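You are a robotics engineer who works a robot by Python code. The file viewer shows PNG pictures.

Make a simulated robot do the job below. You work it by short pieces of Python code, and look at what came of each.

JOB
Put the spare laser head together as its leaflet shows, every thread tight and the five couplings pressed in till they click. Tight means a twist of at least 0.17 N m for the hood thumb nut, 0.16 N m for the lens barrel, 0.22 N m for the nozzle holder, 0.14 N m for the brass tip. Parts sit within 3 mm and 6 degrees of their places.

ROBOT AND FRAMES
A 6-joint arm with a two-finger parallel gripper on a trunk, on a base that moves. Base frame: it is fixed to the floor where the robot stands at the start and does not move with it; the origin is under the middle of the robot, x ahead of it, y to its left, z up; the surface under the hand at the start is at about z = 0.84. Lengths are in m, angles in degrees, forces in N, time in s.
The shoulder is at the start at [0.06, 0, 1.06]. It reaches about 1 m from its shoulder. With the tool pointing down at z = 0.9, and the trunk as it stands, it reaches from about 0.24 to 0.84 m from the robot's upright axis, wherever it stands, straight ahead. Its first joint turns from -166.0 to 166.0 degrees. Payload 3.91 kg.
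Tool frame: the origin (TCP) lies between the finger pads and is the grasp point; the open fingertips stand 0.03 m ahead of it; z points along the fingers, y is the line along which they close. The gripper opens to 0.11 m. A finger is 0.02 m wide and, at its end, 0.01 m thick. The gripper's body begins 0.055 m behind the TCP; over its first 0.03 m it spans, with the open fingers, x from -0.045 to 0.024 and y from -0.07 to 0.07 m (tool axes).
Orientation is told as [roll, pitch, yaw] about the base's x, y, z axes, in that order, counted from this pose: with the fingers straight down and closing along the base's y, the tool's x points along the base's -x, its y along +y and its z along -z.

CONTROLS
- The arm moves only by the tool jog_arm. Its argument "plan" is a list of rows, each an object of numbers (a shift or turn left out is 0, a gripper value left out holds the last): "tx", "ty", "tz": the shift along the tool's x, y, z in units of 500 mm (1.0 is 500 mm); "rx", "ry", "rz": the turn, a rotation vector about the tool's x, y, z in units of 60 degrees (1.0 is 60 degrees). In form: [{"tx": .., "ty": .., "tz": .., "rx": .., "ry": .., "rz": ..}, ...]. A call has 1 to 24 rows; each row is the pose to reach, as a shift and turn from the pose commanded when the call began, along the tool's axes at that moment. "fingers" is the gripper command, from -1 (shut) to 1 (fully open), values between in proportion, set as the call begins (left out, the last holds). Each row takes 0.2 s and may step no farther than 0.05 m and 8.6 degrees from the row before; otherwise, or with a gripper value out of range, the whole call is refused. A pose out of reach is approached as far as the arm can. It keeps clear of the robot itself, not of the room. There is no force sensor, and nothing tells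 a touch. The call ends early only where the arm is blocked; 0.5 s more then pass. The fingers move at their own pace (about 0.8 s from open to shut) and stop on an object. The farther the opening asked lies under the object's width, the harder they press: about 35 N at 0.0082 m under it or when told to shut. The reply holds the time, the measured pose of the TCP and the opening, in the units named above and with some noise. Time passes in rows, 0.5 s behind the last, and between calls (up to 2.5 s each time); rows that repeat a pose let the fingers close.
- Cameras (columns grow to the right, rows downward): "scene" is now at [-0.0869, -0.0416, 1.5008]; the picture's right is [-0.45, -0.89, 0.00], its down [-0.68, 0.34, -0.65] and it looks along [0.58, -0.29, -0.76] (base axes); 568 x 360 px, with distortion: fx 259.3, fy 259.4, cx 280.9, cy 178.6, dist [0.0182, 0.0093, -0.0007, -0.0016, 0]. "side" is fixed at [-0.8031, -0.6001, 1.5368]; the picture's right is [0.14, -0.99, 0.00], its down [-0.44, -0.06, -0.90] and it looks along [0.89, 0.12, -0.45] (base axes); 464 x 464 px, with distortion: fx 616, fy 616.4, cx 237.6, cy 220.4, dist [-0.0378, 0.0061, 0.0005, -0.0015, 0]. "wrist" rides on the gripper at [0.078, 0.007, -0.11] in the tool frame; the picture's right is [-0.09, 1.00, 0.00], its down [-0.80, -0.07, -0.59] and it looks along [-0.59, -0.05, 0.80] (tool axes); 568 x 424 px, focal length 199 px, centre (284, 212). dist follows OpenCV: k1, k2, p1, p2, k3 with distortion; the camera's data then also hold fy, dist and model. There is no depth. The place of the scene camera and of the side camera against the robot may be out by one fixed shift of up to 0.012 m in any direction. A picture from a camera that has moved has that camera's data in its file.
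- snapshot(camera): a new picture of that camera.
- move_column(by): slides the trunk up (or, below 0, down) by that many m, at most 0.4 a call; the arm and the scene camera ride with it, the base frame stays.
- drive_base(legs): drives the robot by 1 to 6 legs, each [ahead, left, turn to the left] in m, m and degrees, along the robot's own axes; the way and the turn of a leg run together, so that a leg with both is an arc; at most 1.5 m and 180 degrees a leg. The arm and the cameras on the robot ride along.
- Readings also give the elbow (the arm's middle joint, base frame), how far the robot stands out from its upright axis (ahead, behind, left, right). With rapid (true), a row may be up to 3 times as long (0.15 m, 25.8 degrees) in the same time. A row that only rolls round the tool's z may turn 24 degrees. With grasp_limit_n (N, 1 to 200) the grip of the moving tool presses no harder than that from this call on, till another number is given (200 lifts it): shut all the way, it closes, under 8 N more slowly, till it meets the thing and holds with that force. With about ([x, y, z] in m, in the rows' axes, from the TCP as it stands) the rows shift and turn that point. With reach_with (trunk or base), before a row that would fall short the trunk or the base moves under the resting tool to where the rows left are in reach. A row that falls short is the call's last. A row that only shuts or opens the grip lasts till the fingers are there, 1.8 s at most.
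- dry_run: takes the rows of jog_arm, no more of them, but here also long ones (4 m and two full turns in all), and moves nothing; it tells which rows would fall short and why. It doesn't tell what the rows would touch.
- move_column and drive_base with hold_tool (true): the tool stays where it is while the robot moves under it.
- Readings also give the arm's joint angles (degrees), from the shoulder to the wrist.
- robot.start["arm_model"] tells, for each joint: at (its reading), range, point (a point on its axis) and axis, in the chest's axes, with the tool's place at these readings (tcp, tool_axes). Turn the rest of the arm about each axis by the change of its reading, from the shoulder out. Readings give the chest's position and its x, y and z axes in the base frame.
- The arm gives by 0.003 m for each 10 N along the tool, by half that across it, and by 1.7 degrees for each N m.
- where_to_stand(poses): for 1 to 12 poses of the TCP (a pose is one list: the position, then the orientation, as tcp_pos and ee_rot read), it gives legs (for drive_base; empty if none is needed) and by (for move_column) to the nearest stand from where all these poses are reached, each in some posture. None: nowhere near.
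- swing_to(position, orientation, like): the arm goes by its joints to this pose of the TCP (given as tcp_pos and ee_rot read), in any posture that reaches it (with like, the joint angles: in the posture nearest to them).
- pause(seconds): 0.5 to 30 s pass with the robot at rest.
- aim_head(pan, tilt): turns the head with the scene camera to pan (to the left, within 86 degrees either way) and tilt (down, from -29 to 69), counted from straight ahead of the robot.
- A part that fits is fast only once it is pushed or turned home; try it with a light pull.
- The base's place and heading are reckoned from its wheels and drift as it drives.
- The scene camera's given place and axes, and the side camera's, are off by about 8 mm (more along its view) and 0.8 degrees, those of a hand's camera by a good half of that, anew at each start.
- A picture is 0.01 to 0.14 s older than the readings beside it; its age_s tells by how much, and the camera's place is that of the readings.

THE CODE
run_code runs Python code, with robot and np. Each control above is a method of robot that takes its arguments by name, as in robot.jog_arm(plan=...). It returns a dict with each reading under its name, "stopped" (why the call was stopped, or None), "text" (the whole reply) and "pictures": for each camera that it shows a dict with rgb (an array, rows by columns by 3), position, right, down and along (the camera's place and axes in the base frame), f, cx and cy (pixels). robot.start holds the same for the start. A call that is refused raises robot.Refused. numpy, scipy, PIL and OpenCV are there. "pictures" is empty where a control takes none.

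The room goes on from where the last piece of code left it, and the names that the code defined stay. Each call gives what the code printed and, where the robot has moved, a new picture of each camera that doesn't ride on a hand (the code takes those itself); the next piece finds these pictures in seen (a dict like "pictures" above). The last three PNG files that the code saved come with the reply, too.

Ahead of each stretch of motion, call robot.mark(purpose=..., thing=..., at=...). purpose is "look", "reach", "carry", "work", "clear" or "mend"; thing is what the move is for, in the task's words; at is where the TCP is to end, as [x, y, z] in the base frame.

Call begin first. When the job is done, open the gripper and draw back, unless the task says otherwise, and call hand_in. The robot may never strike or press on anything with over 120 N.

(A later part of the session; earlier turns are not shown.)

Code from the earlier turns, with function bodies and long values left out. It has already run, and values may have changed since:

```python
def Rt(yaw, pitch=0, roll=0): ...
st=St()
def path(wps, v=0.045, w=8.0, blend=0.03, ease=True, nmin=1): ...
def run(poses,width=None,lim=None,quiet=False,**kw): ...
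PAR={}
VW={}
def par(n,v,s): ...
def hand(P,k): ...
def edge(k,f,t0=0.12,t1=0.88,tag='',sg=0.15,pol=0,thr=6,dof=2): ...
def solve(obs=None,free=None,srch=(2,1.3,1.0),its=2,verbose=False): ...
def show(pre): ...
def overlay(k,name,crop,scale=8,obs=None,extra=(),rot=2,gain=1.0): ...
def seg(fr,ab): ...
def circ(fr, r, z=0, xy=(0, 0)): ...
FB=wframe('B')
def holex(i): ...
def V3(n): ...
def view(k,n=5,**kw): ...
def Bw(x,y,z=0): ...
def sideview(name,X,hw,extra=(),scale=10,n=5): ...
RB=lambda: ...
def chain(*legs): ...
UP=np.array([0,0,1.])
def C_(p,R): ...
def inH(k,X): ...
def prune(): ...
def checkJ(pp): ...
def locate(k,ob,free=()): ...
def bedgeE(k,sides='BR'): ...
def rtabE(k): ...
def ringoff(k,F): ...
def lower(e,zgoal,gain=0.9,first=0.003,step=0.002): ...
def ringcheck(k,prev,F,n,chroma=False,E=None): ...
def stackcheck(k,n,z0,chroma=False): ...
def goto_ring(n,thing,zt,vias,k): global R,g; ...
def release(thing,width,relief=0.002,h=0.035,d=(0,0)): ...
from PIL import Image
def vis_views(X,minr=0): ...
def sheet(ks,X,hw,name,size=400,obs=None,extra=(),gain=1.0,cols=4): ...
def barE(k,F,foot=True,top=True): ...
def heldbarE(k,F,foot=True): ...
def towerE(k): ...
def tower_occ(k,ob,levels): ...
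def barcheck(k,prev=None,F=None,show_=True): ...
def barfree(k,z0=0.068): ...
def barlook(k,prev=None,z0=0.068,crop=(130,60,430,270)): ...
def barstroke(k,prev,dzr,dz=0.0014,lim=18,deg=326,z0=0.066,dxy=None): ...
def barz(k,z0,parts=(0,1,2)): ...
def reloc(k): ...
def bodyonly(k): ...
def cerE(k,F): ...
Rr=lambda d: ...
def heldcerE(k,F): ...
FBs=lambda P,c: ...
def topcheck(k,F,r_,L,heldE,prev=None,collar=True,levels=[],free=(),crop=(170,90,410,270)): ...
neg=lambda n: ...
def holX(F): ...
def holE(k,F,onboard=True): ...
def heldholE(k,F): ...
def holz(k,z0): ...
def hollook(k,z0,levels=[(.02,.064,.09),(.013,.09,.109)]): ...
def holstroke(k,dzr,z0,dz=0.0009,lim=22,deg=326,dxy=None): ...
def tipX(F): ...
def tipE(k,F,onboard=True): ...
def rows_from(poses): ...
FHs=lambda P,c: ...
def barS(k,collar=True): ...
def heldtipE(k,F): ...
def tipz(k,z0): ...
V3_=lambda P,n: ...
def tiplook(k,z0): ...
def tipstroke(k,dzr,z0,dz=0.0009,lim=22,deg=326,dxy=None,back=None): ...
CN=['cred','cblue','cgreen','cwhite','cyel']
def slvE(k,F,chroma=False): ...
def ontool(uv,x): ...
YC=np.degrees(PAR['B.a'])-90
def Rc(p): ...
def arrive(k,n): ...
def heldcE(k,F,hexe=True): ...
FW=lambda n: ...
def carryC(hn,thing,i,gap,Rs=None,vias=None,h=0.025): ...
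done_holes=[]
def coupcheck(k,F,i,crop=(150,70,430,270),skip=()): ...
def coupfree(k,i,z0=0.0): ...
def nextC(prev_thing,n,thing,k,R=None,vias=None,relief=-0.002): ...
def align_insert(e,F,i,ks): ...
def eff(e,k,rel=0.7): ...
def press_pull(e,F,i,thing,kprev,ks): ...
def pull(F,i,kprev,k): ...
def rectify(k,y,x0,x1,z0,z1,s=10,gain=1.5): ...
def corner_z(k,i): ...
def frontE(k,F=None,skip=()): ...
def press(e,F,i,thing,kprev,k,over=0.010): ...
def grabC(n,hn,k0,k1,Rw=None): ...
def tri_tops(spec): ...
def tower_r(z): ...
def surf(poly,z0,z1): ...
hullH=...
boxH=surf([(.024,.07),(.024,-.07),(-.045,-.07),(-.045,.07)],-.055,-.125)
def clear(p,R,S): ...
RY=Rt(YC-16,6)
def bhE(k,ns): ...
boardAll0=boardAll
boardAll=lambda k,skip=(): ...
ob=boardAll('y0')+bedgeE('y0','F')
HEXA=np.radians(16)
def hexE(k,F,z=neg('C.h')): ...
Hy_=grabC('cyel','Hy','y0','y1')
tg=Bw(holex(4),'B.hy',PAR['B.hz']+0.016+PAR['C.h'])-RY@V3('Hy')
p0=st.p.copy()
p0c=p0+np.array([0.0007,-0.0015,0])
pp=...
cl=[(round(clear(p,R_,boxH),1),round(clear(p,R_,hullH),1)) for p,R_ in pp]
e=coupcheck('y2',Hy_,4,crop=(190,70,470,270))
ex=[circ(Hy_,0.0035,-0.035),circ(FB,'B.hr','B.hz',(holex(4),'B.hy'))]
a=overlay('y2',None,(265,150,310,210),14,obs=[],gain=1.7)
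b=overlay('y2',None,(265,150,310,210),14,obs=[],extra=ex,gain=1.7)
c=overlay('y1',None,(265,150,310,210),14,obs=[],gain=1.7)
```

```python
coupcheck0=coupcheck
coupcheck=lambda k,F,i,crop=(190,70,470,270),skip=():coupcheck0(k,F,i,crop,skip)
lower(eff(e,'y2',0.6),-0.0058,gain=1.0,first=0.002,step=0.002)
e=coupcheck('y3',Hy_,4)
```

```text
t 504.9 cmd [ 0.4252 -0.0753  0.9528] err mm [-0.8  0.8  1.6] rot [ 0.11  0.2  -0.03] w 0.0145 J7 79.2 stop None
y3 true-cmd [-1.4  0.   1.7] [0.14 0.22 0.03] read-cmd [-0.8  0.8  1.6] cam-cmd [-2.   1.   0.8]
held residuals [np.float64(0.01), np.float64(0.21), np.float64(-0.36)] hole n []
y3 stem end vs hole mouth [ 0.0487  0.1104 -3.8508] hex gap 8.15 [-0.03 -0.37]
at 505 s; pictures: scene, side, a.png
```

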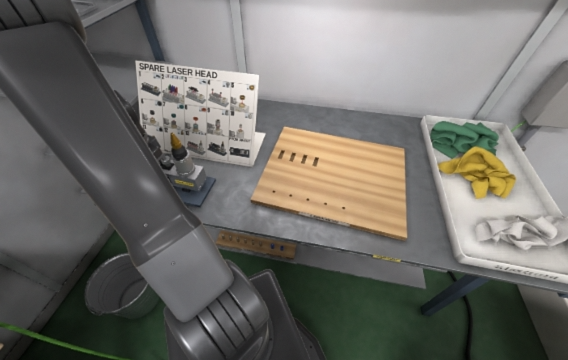

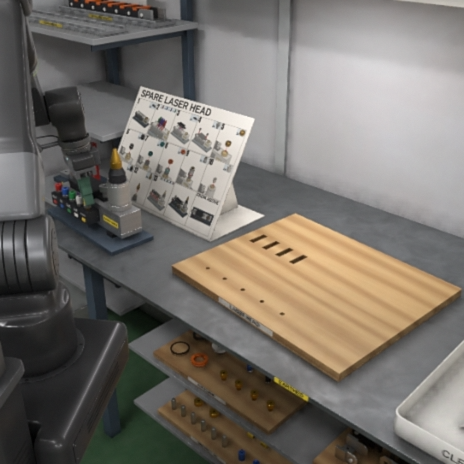

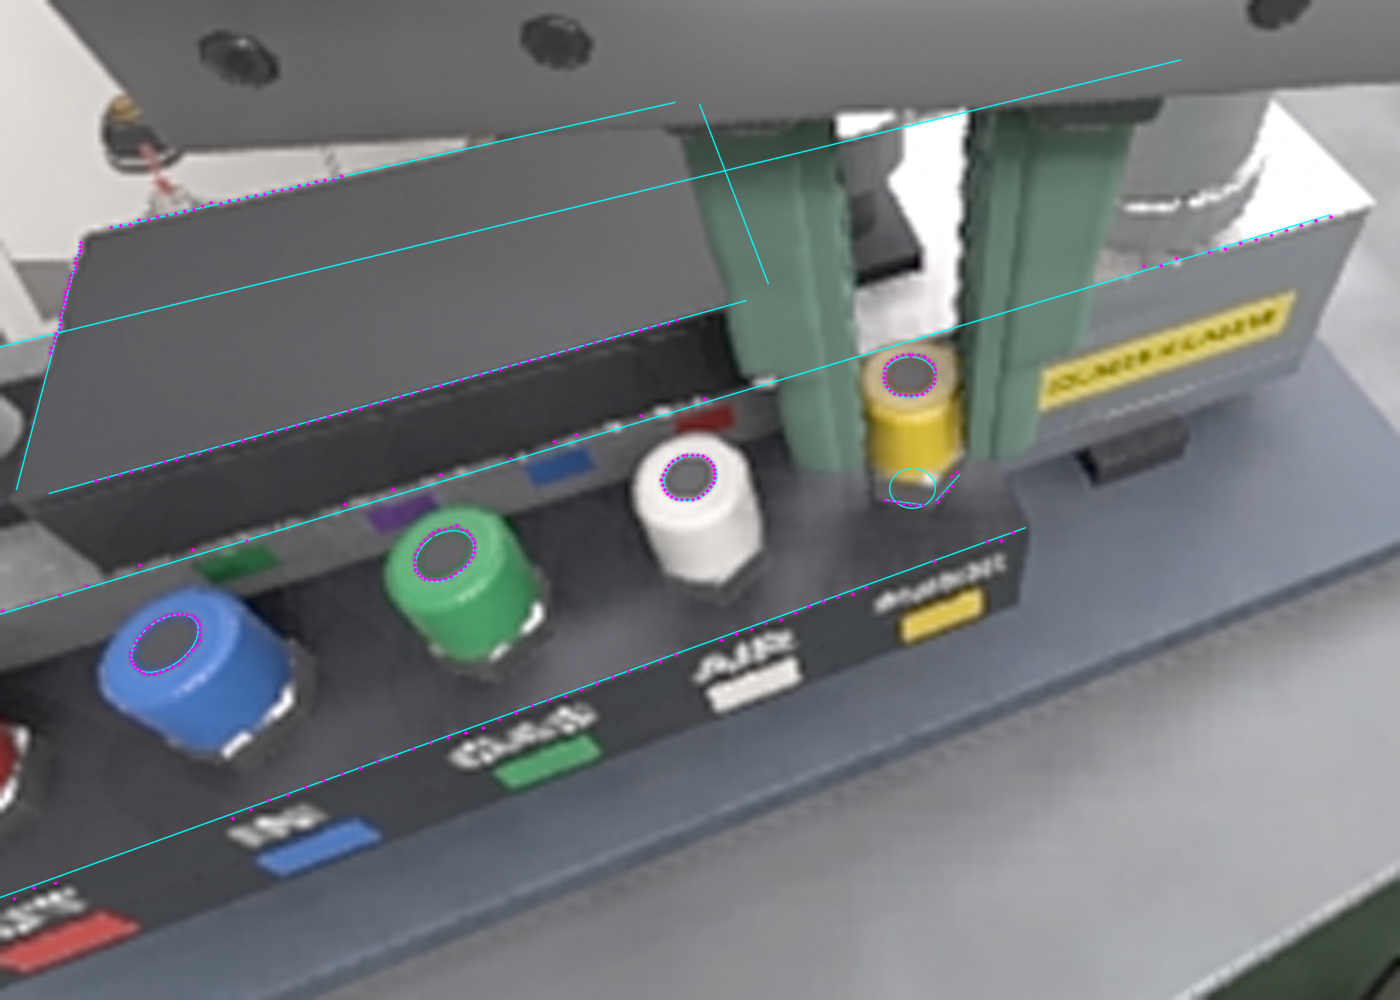

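```python
PAR['C.ri']=0.00395
e,g1=press(e,Hy_,4,'yellow coupling','y3','y4',over=0.0100)
for j in(3,2,1): coupfree('y4',j)
```

```text
t 506.8 cmd [ 0.4252 -0.0753  0.9363] err mm [-2.8  0.9  7.8] rot [ 0.25 -0.19  0.11] w 0.0146 J7 79.6 stop None
y4 true-cmd [-1.7  0.1  9. ] [ 0.19 -0.13  0.11] read-cmd [-2.8  0.9  7.8] cam-cmd [-1.9  0.7  8.8]
held residuals [np.float64(0.19), np.float64(-1.0), np.float64(-0.13)] hole n []
y4 stem end vs hole mouth [  0.125    0.2518 -13.0274] hex gap -1.03 [-0.29 -0.13]
y4 coupling 4 gap if on axis 0.39 side -0.11 in hand [ 1.63  0.2  14.98]
hex corners [np.float64(7.56), np.float64(7.9), np.float64(7.81), np.float64(9.66), np.float64(6.95)]
y4 coupling 3 gap if on axis 0.63 side 0.37 in hand [10.89 32.94 13.9 ]
y4 coupling 2 gap if on axis 0.98 side 0.06 in hand [20.14 65.68 12.7 ]
y4 coupling 1 gap if on axis 0.73 side 0.12 in hand [29.45 98.42 12.11]
at 507 s; pictures: scene, side, a.png
```

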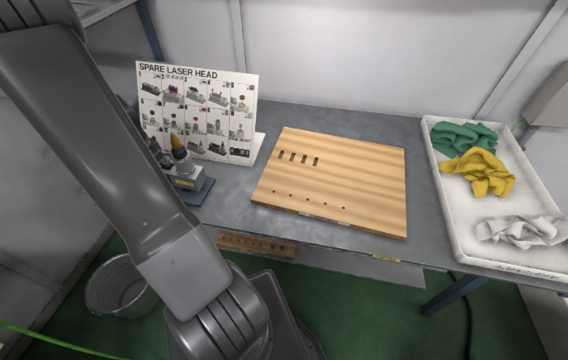

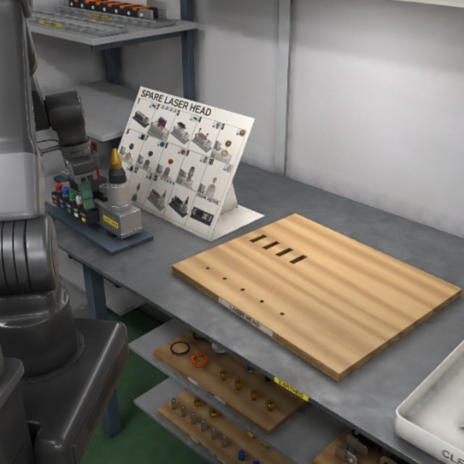

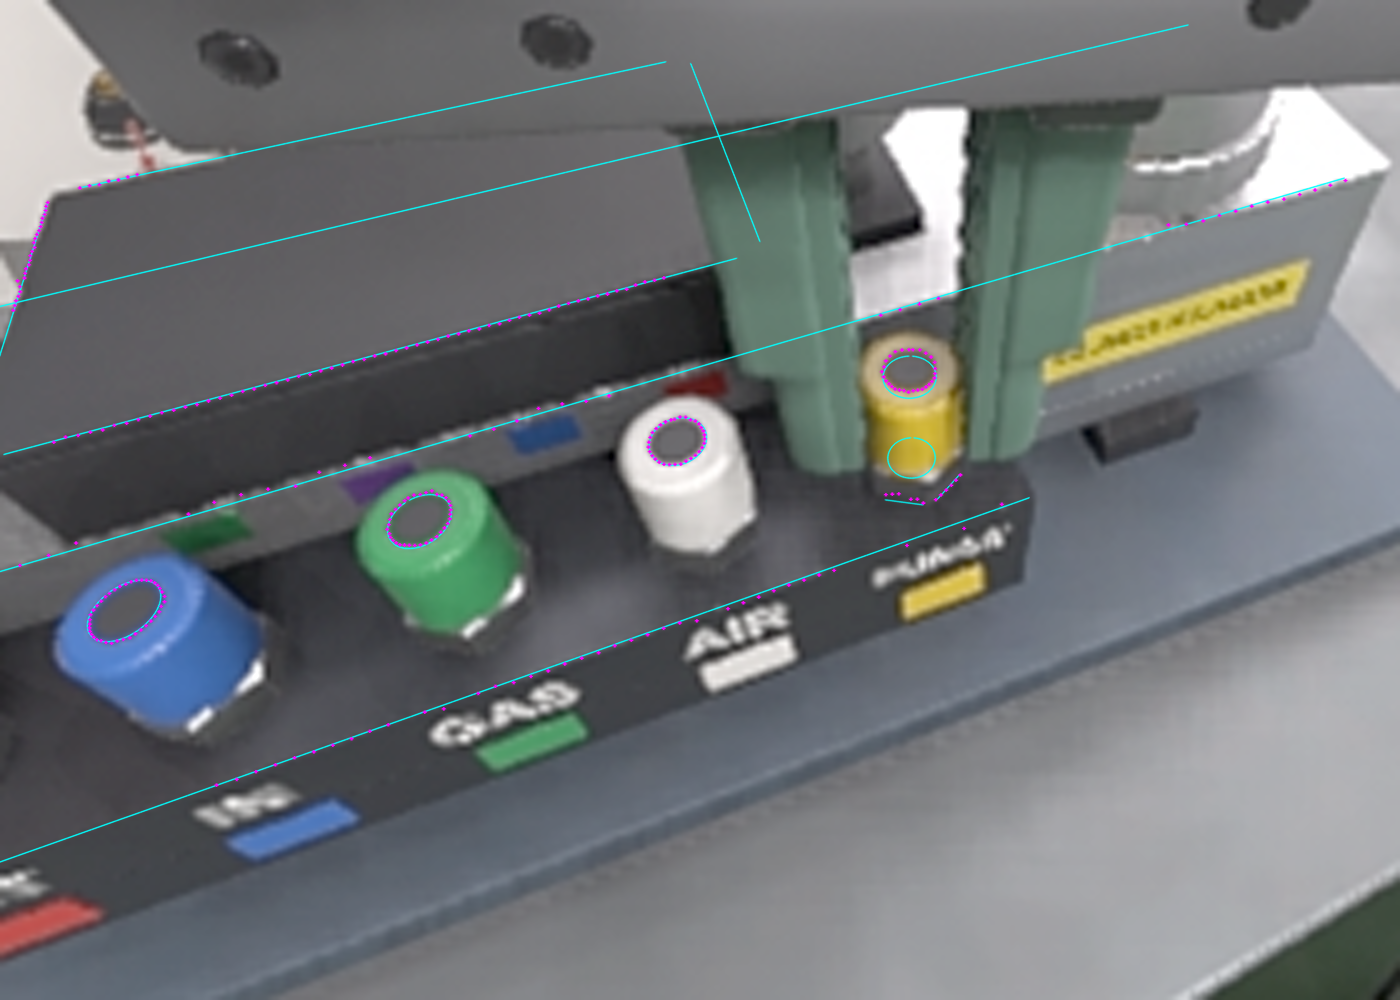

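```python
t_,_=hand(PAR,'y4'); U=(t_-VW['y4']['p']['cp'])[2]+0.0032; p0=st.p.copy()
run([(p0+z*UP,st.R) for z in(0.35*U,0.7*U,0.9*U,U)]); e=coupcheck('y5',Hy_,4)
for j in(4,3,2,1): coupfree('y5',j)
```

```text
t 507.7 cmd [ 0.4252 -0.0753  0.9485] err mm [-2.3  0.9 -4.1] rot [0.23 0.53 0.15] w 0.0145 J7 79.1 stop None
y5 true-cmd [-1.1 -0.  -3.1] [0.27 0.55 0.11] read-cmd [-2.3  0.9 -4.1] cam-cmd [-1.7  0.3 -3. ]
held residuals [np.float64(0.2), np.float64(-0.79), np.float64(-0.08)] hole n []
y5 stem end vs hole mouth [  0.0848   0.1398 -12.9638] hex gap -0.96 [ 0.08 -0.71]
y5 coupling 4 gap if on axis 1.11 side 0.23 in hand [ 1.98 -0.12 14.28]
y5 coupling 3 gap if on axis 0.74 side 0.38 in hand [11.28 32.62 13.59]
y5 coupling 2 gap if on axis 0.94 side -0.00 in hand [20.52 65.36 12.34]
y5 coupling 1 gap if on axis 0.72 side 0.19 in hand [29.8 98.1 11.5]
at 508 s; pictures: scene, side, a.png
```

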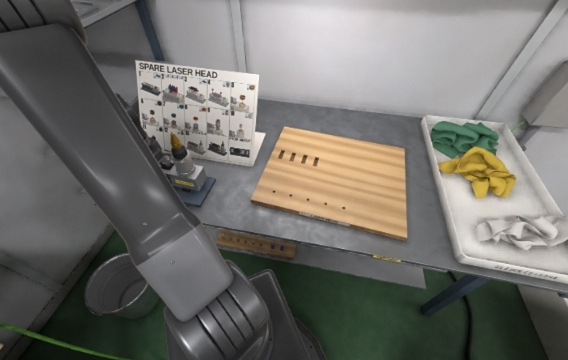

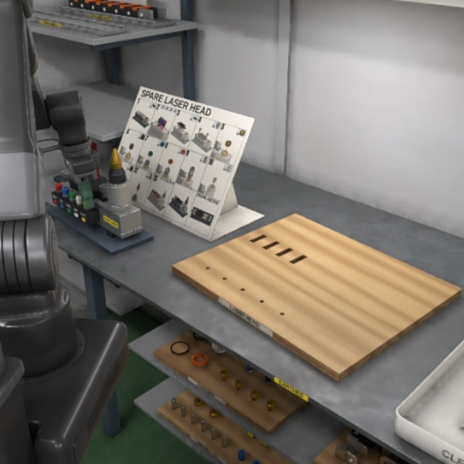

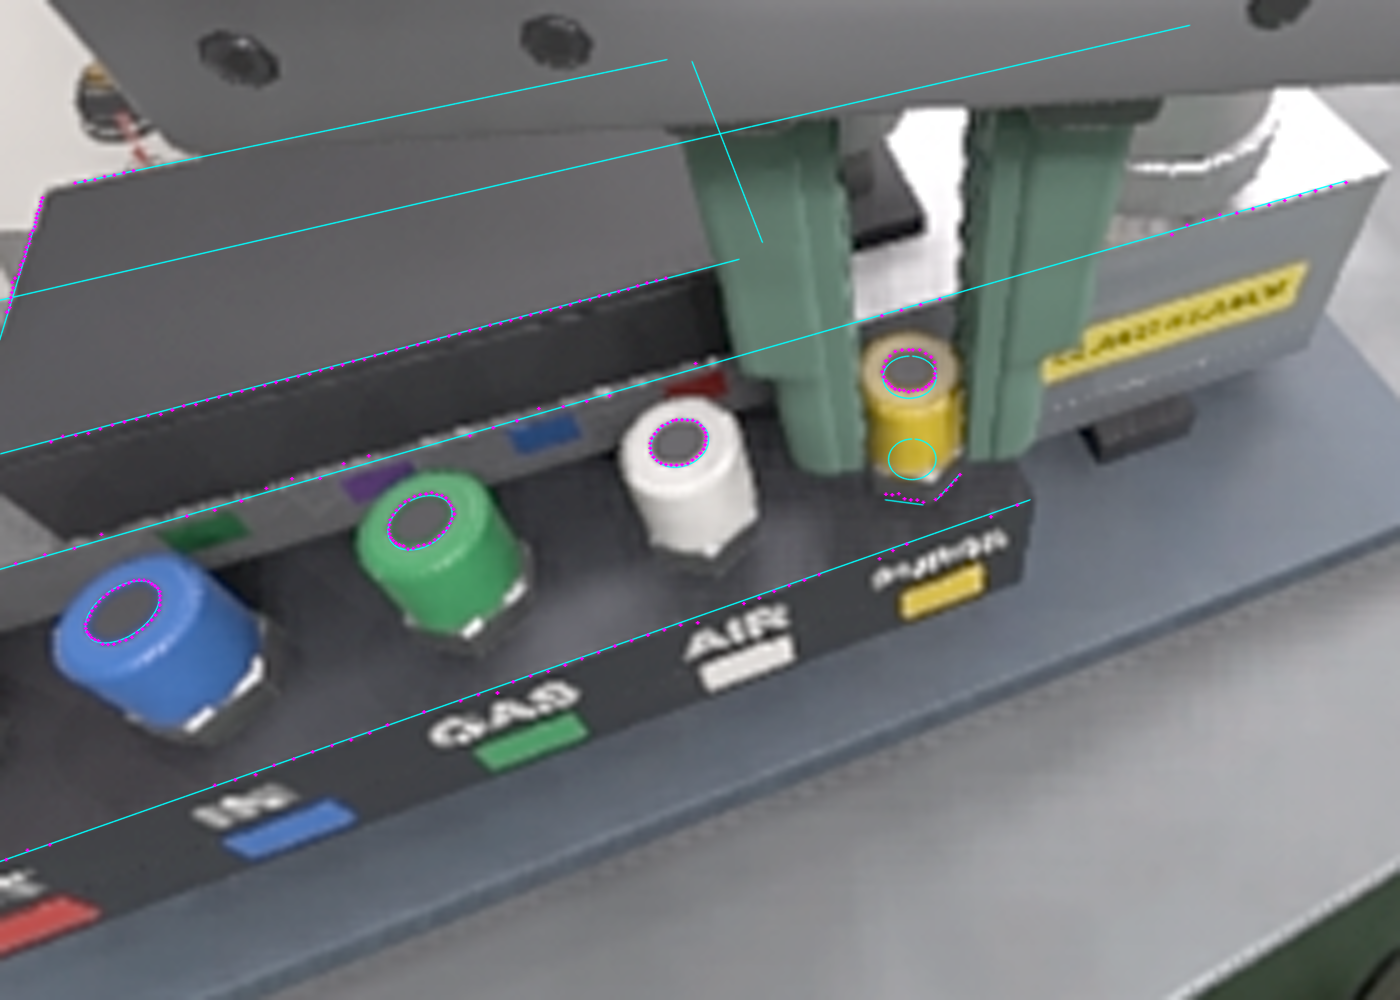

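```python
p0=st.p.copy(); fy=RB()[:,1]; pe=Bw(0.085,0.135,0.135)
robot.mark(purpose='clear',thing='yellow coupling',at=pe.tolist())
run([(p0-0.0025*UP+0.0004*fy,st.R),(p0-0.0025*UP+0.001*fy,st.R),(p0+0.002*UP+0.0015*fy,st.R),(p0+0.014*UP+0.003*fy,st.R),(p0+0.034*UP+0.008*fy,st.R)],width=0.023)
done_holes.append(4); kk='z0'
view(kk); ob=frontE(kk); solve(ob,lambda m:m.startswith(kk+'.'),srch=(3,2,1)); prune()
for j in range(4,-1,-1):
    try: coupfree(kk,j)
    except Exception as ex: print(j,'not in view')
overlay(kk,'c.png',(190,70,520,270),4,obs=[],gain=1.4)
pp=path([(p0+0.06*UP+0.035*fy,st.R),(pe,Rt(YC-8,6))],blend=0.03); checkJ(pp); print(min(clear(p,R_,boxH) for p,R_ in pp))
run(pp,width=0.11)
view('z1'); overlay('z1','a.png',(0,0,568,424),2.5,obs=[],gain=1.2)
sideview('b.png',Bw(0.09,0.02,0.04),62,scale=8,n=8);
```

```text
t 509.2 cmd [ 0.4189 -0.0703  0.9825] err mm [-0.4  1.8  2.2] rot [0.11 0.2  0.07] w 0.0225 J7 79.7 stop None
z0 coupling 4 gap if on axis 1.27 side 0.25 in hand [-2.16  1.91 53.47]
z0 coupling 3 gap if on axis 0.66 side 0.53 in hand [ 7.19 34.64 53.07]
z0 coupling 2 gap if on axis 0.97 side 0.13 in hand [16.45 67.37 51.76]
z0 coupling 1 gap if on axis 0.70 side 0.29 in hand [ 25.77 100.11  51.02]
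z0 coupling 0 gap if on axis 0.55 side 0.17 in hand [ 35.08 132.84  50.15]
rows 4 J7 81.0 82.0 J3 min 94.0
41.40656928355858
t 510.9 cmd [ 0.368  -0.0052  1.0559] err mm [ 1.7 -0.7  2.3] rot [-0.29 -0.13 -0.03] w 0.1097 J7 80.7 stop None
at 511 s; pictures: scene, side, c.png, a.png, b.png
```

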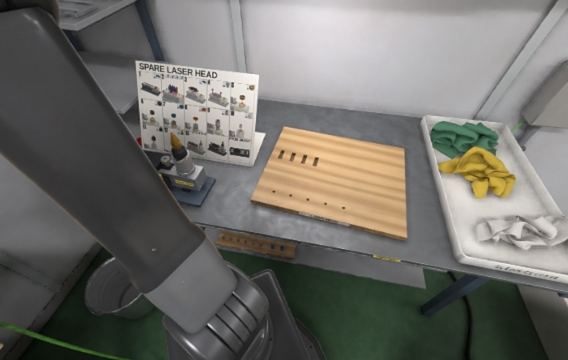

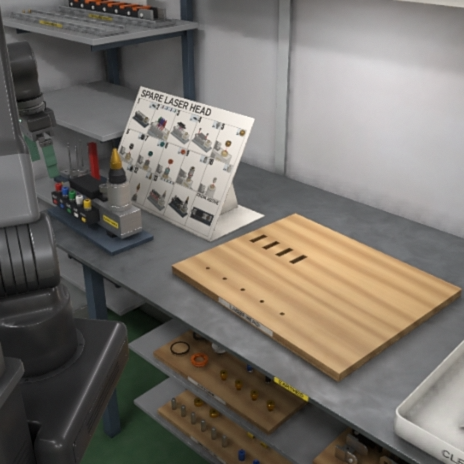

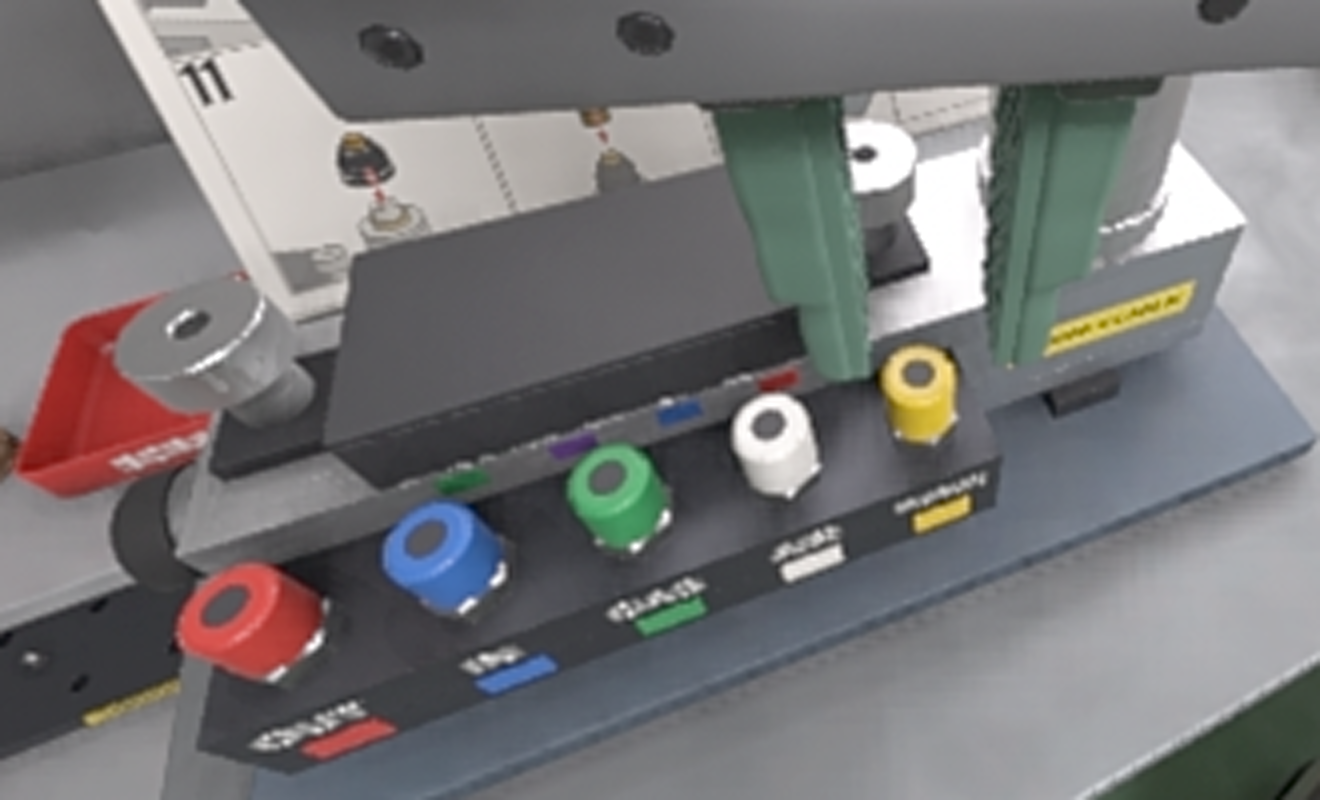

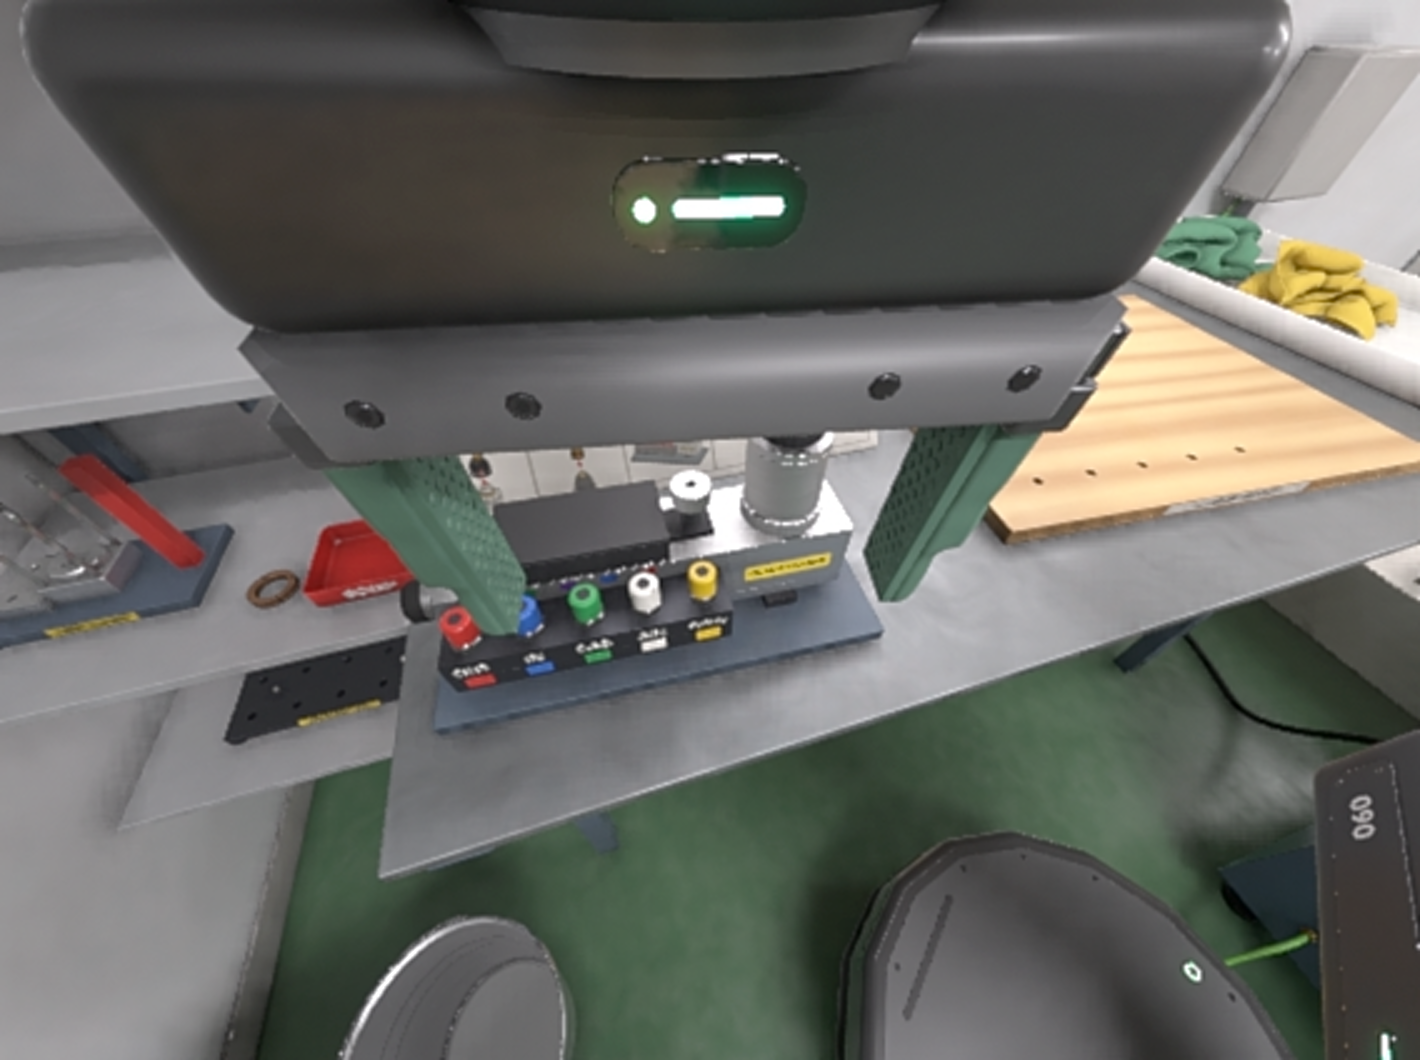

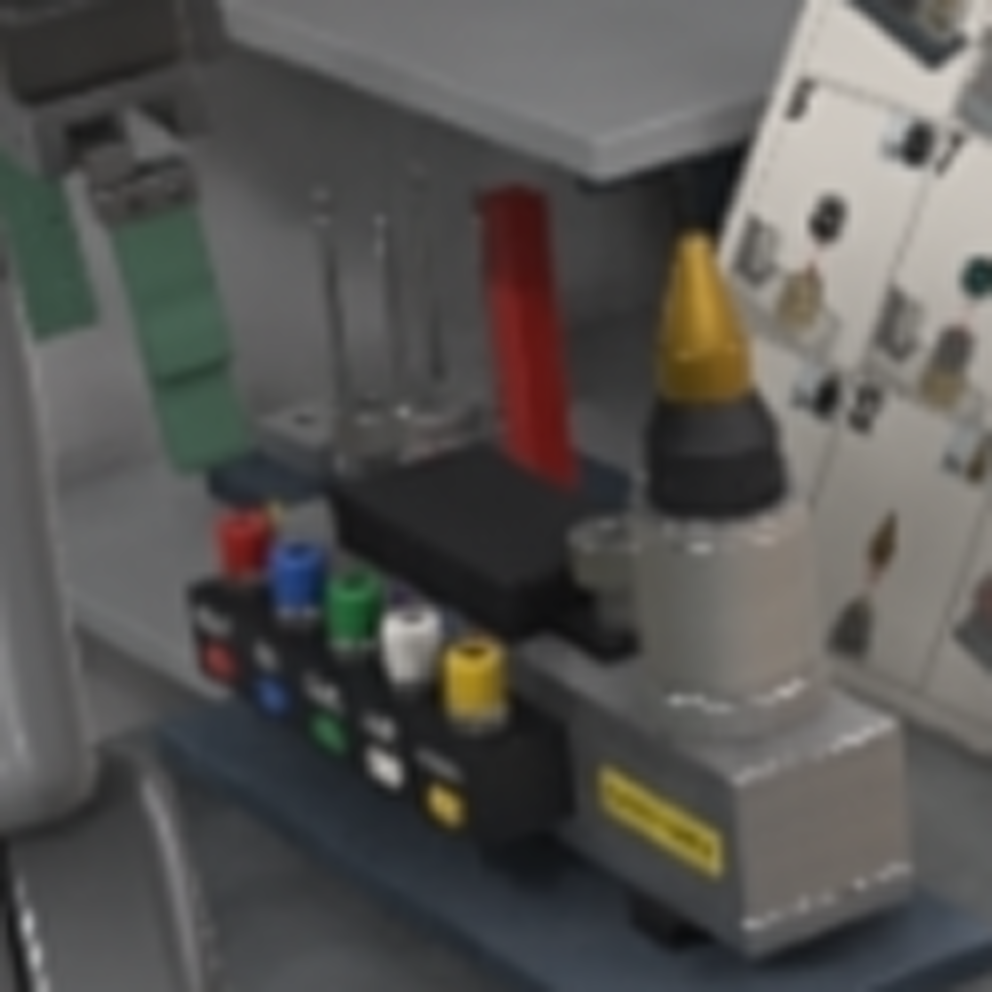

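Request:
hand_in()

```text
Handed in.
```

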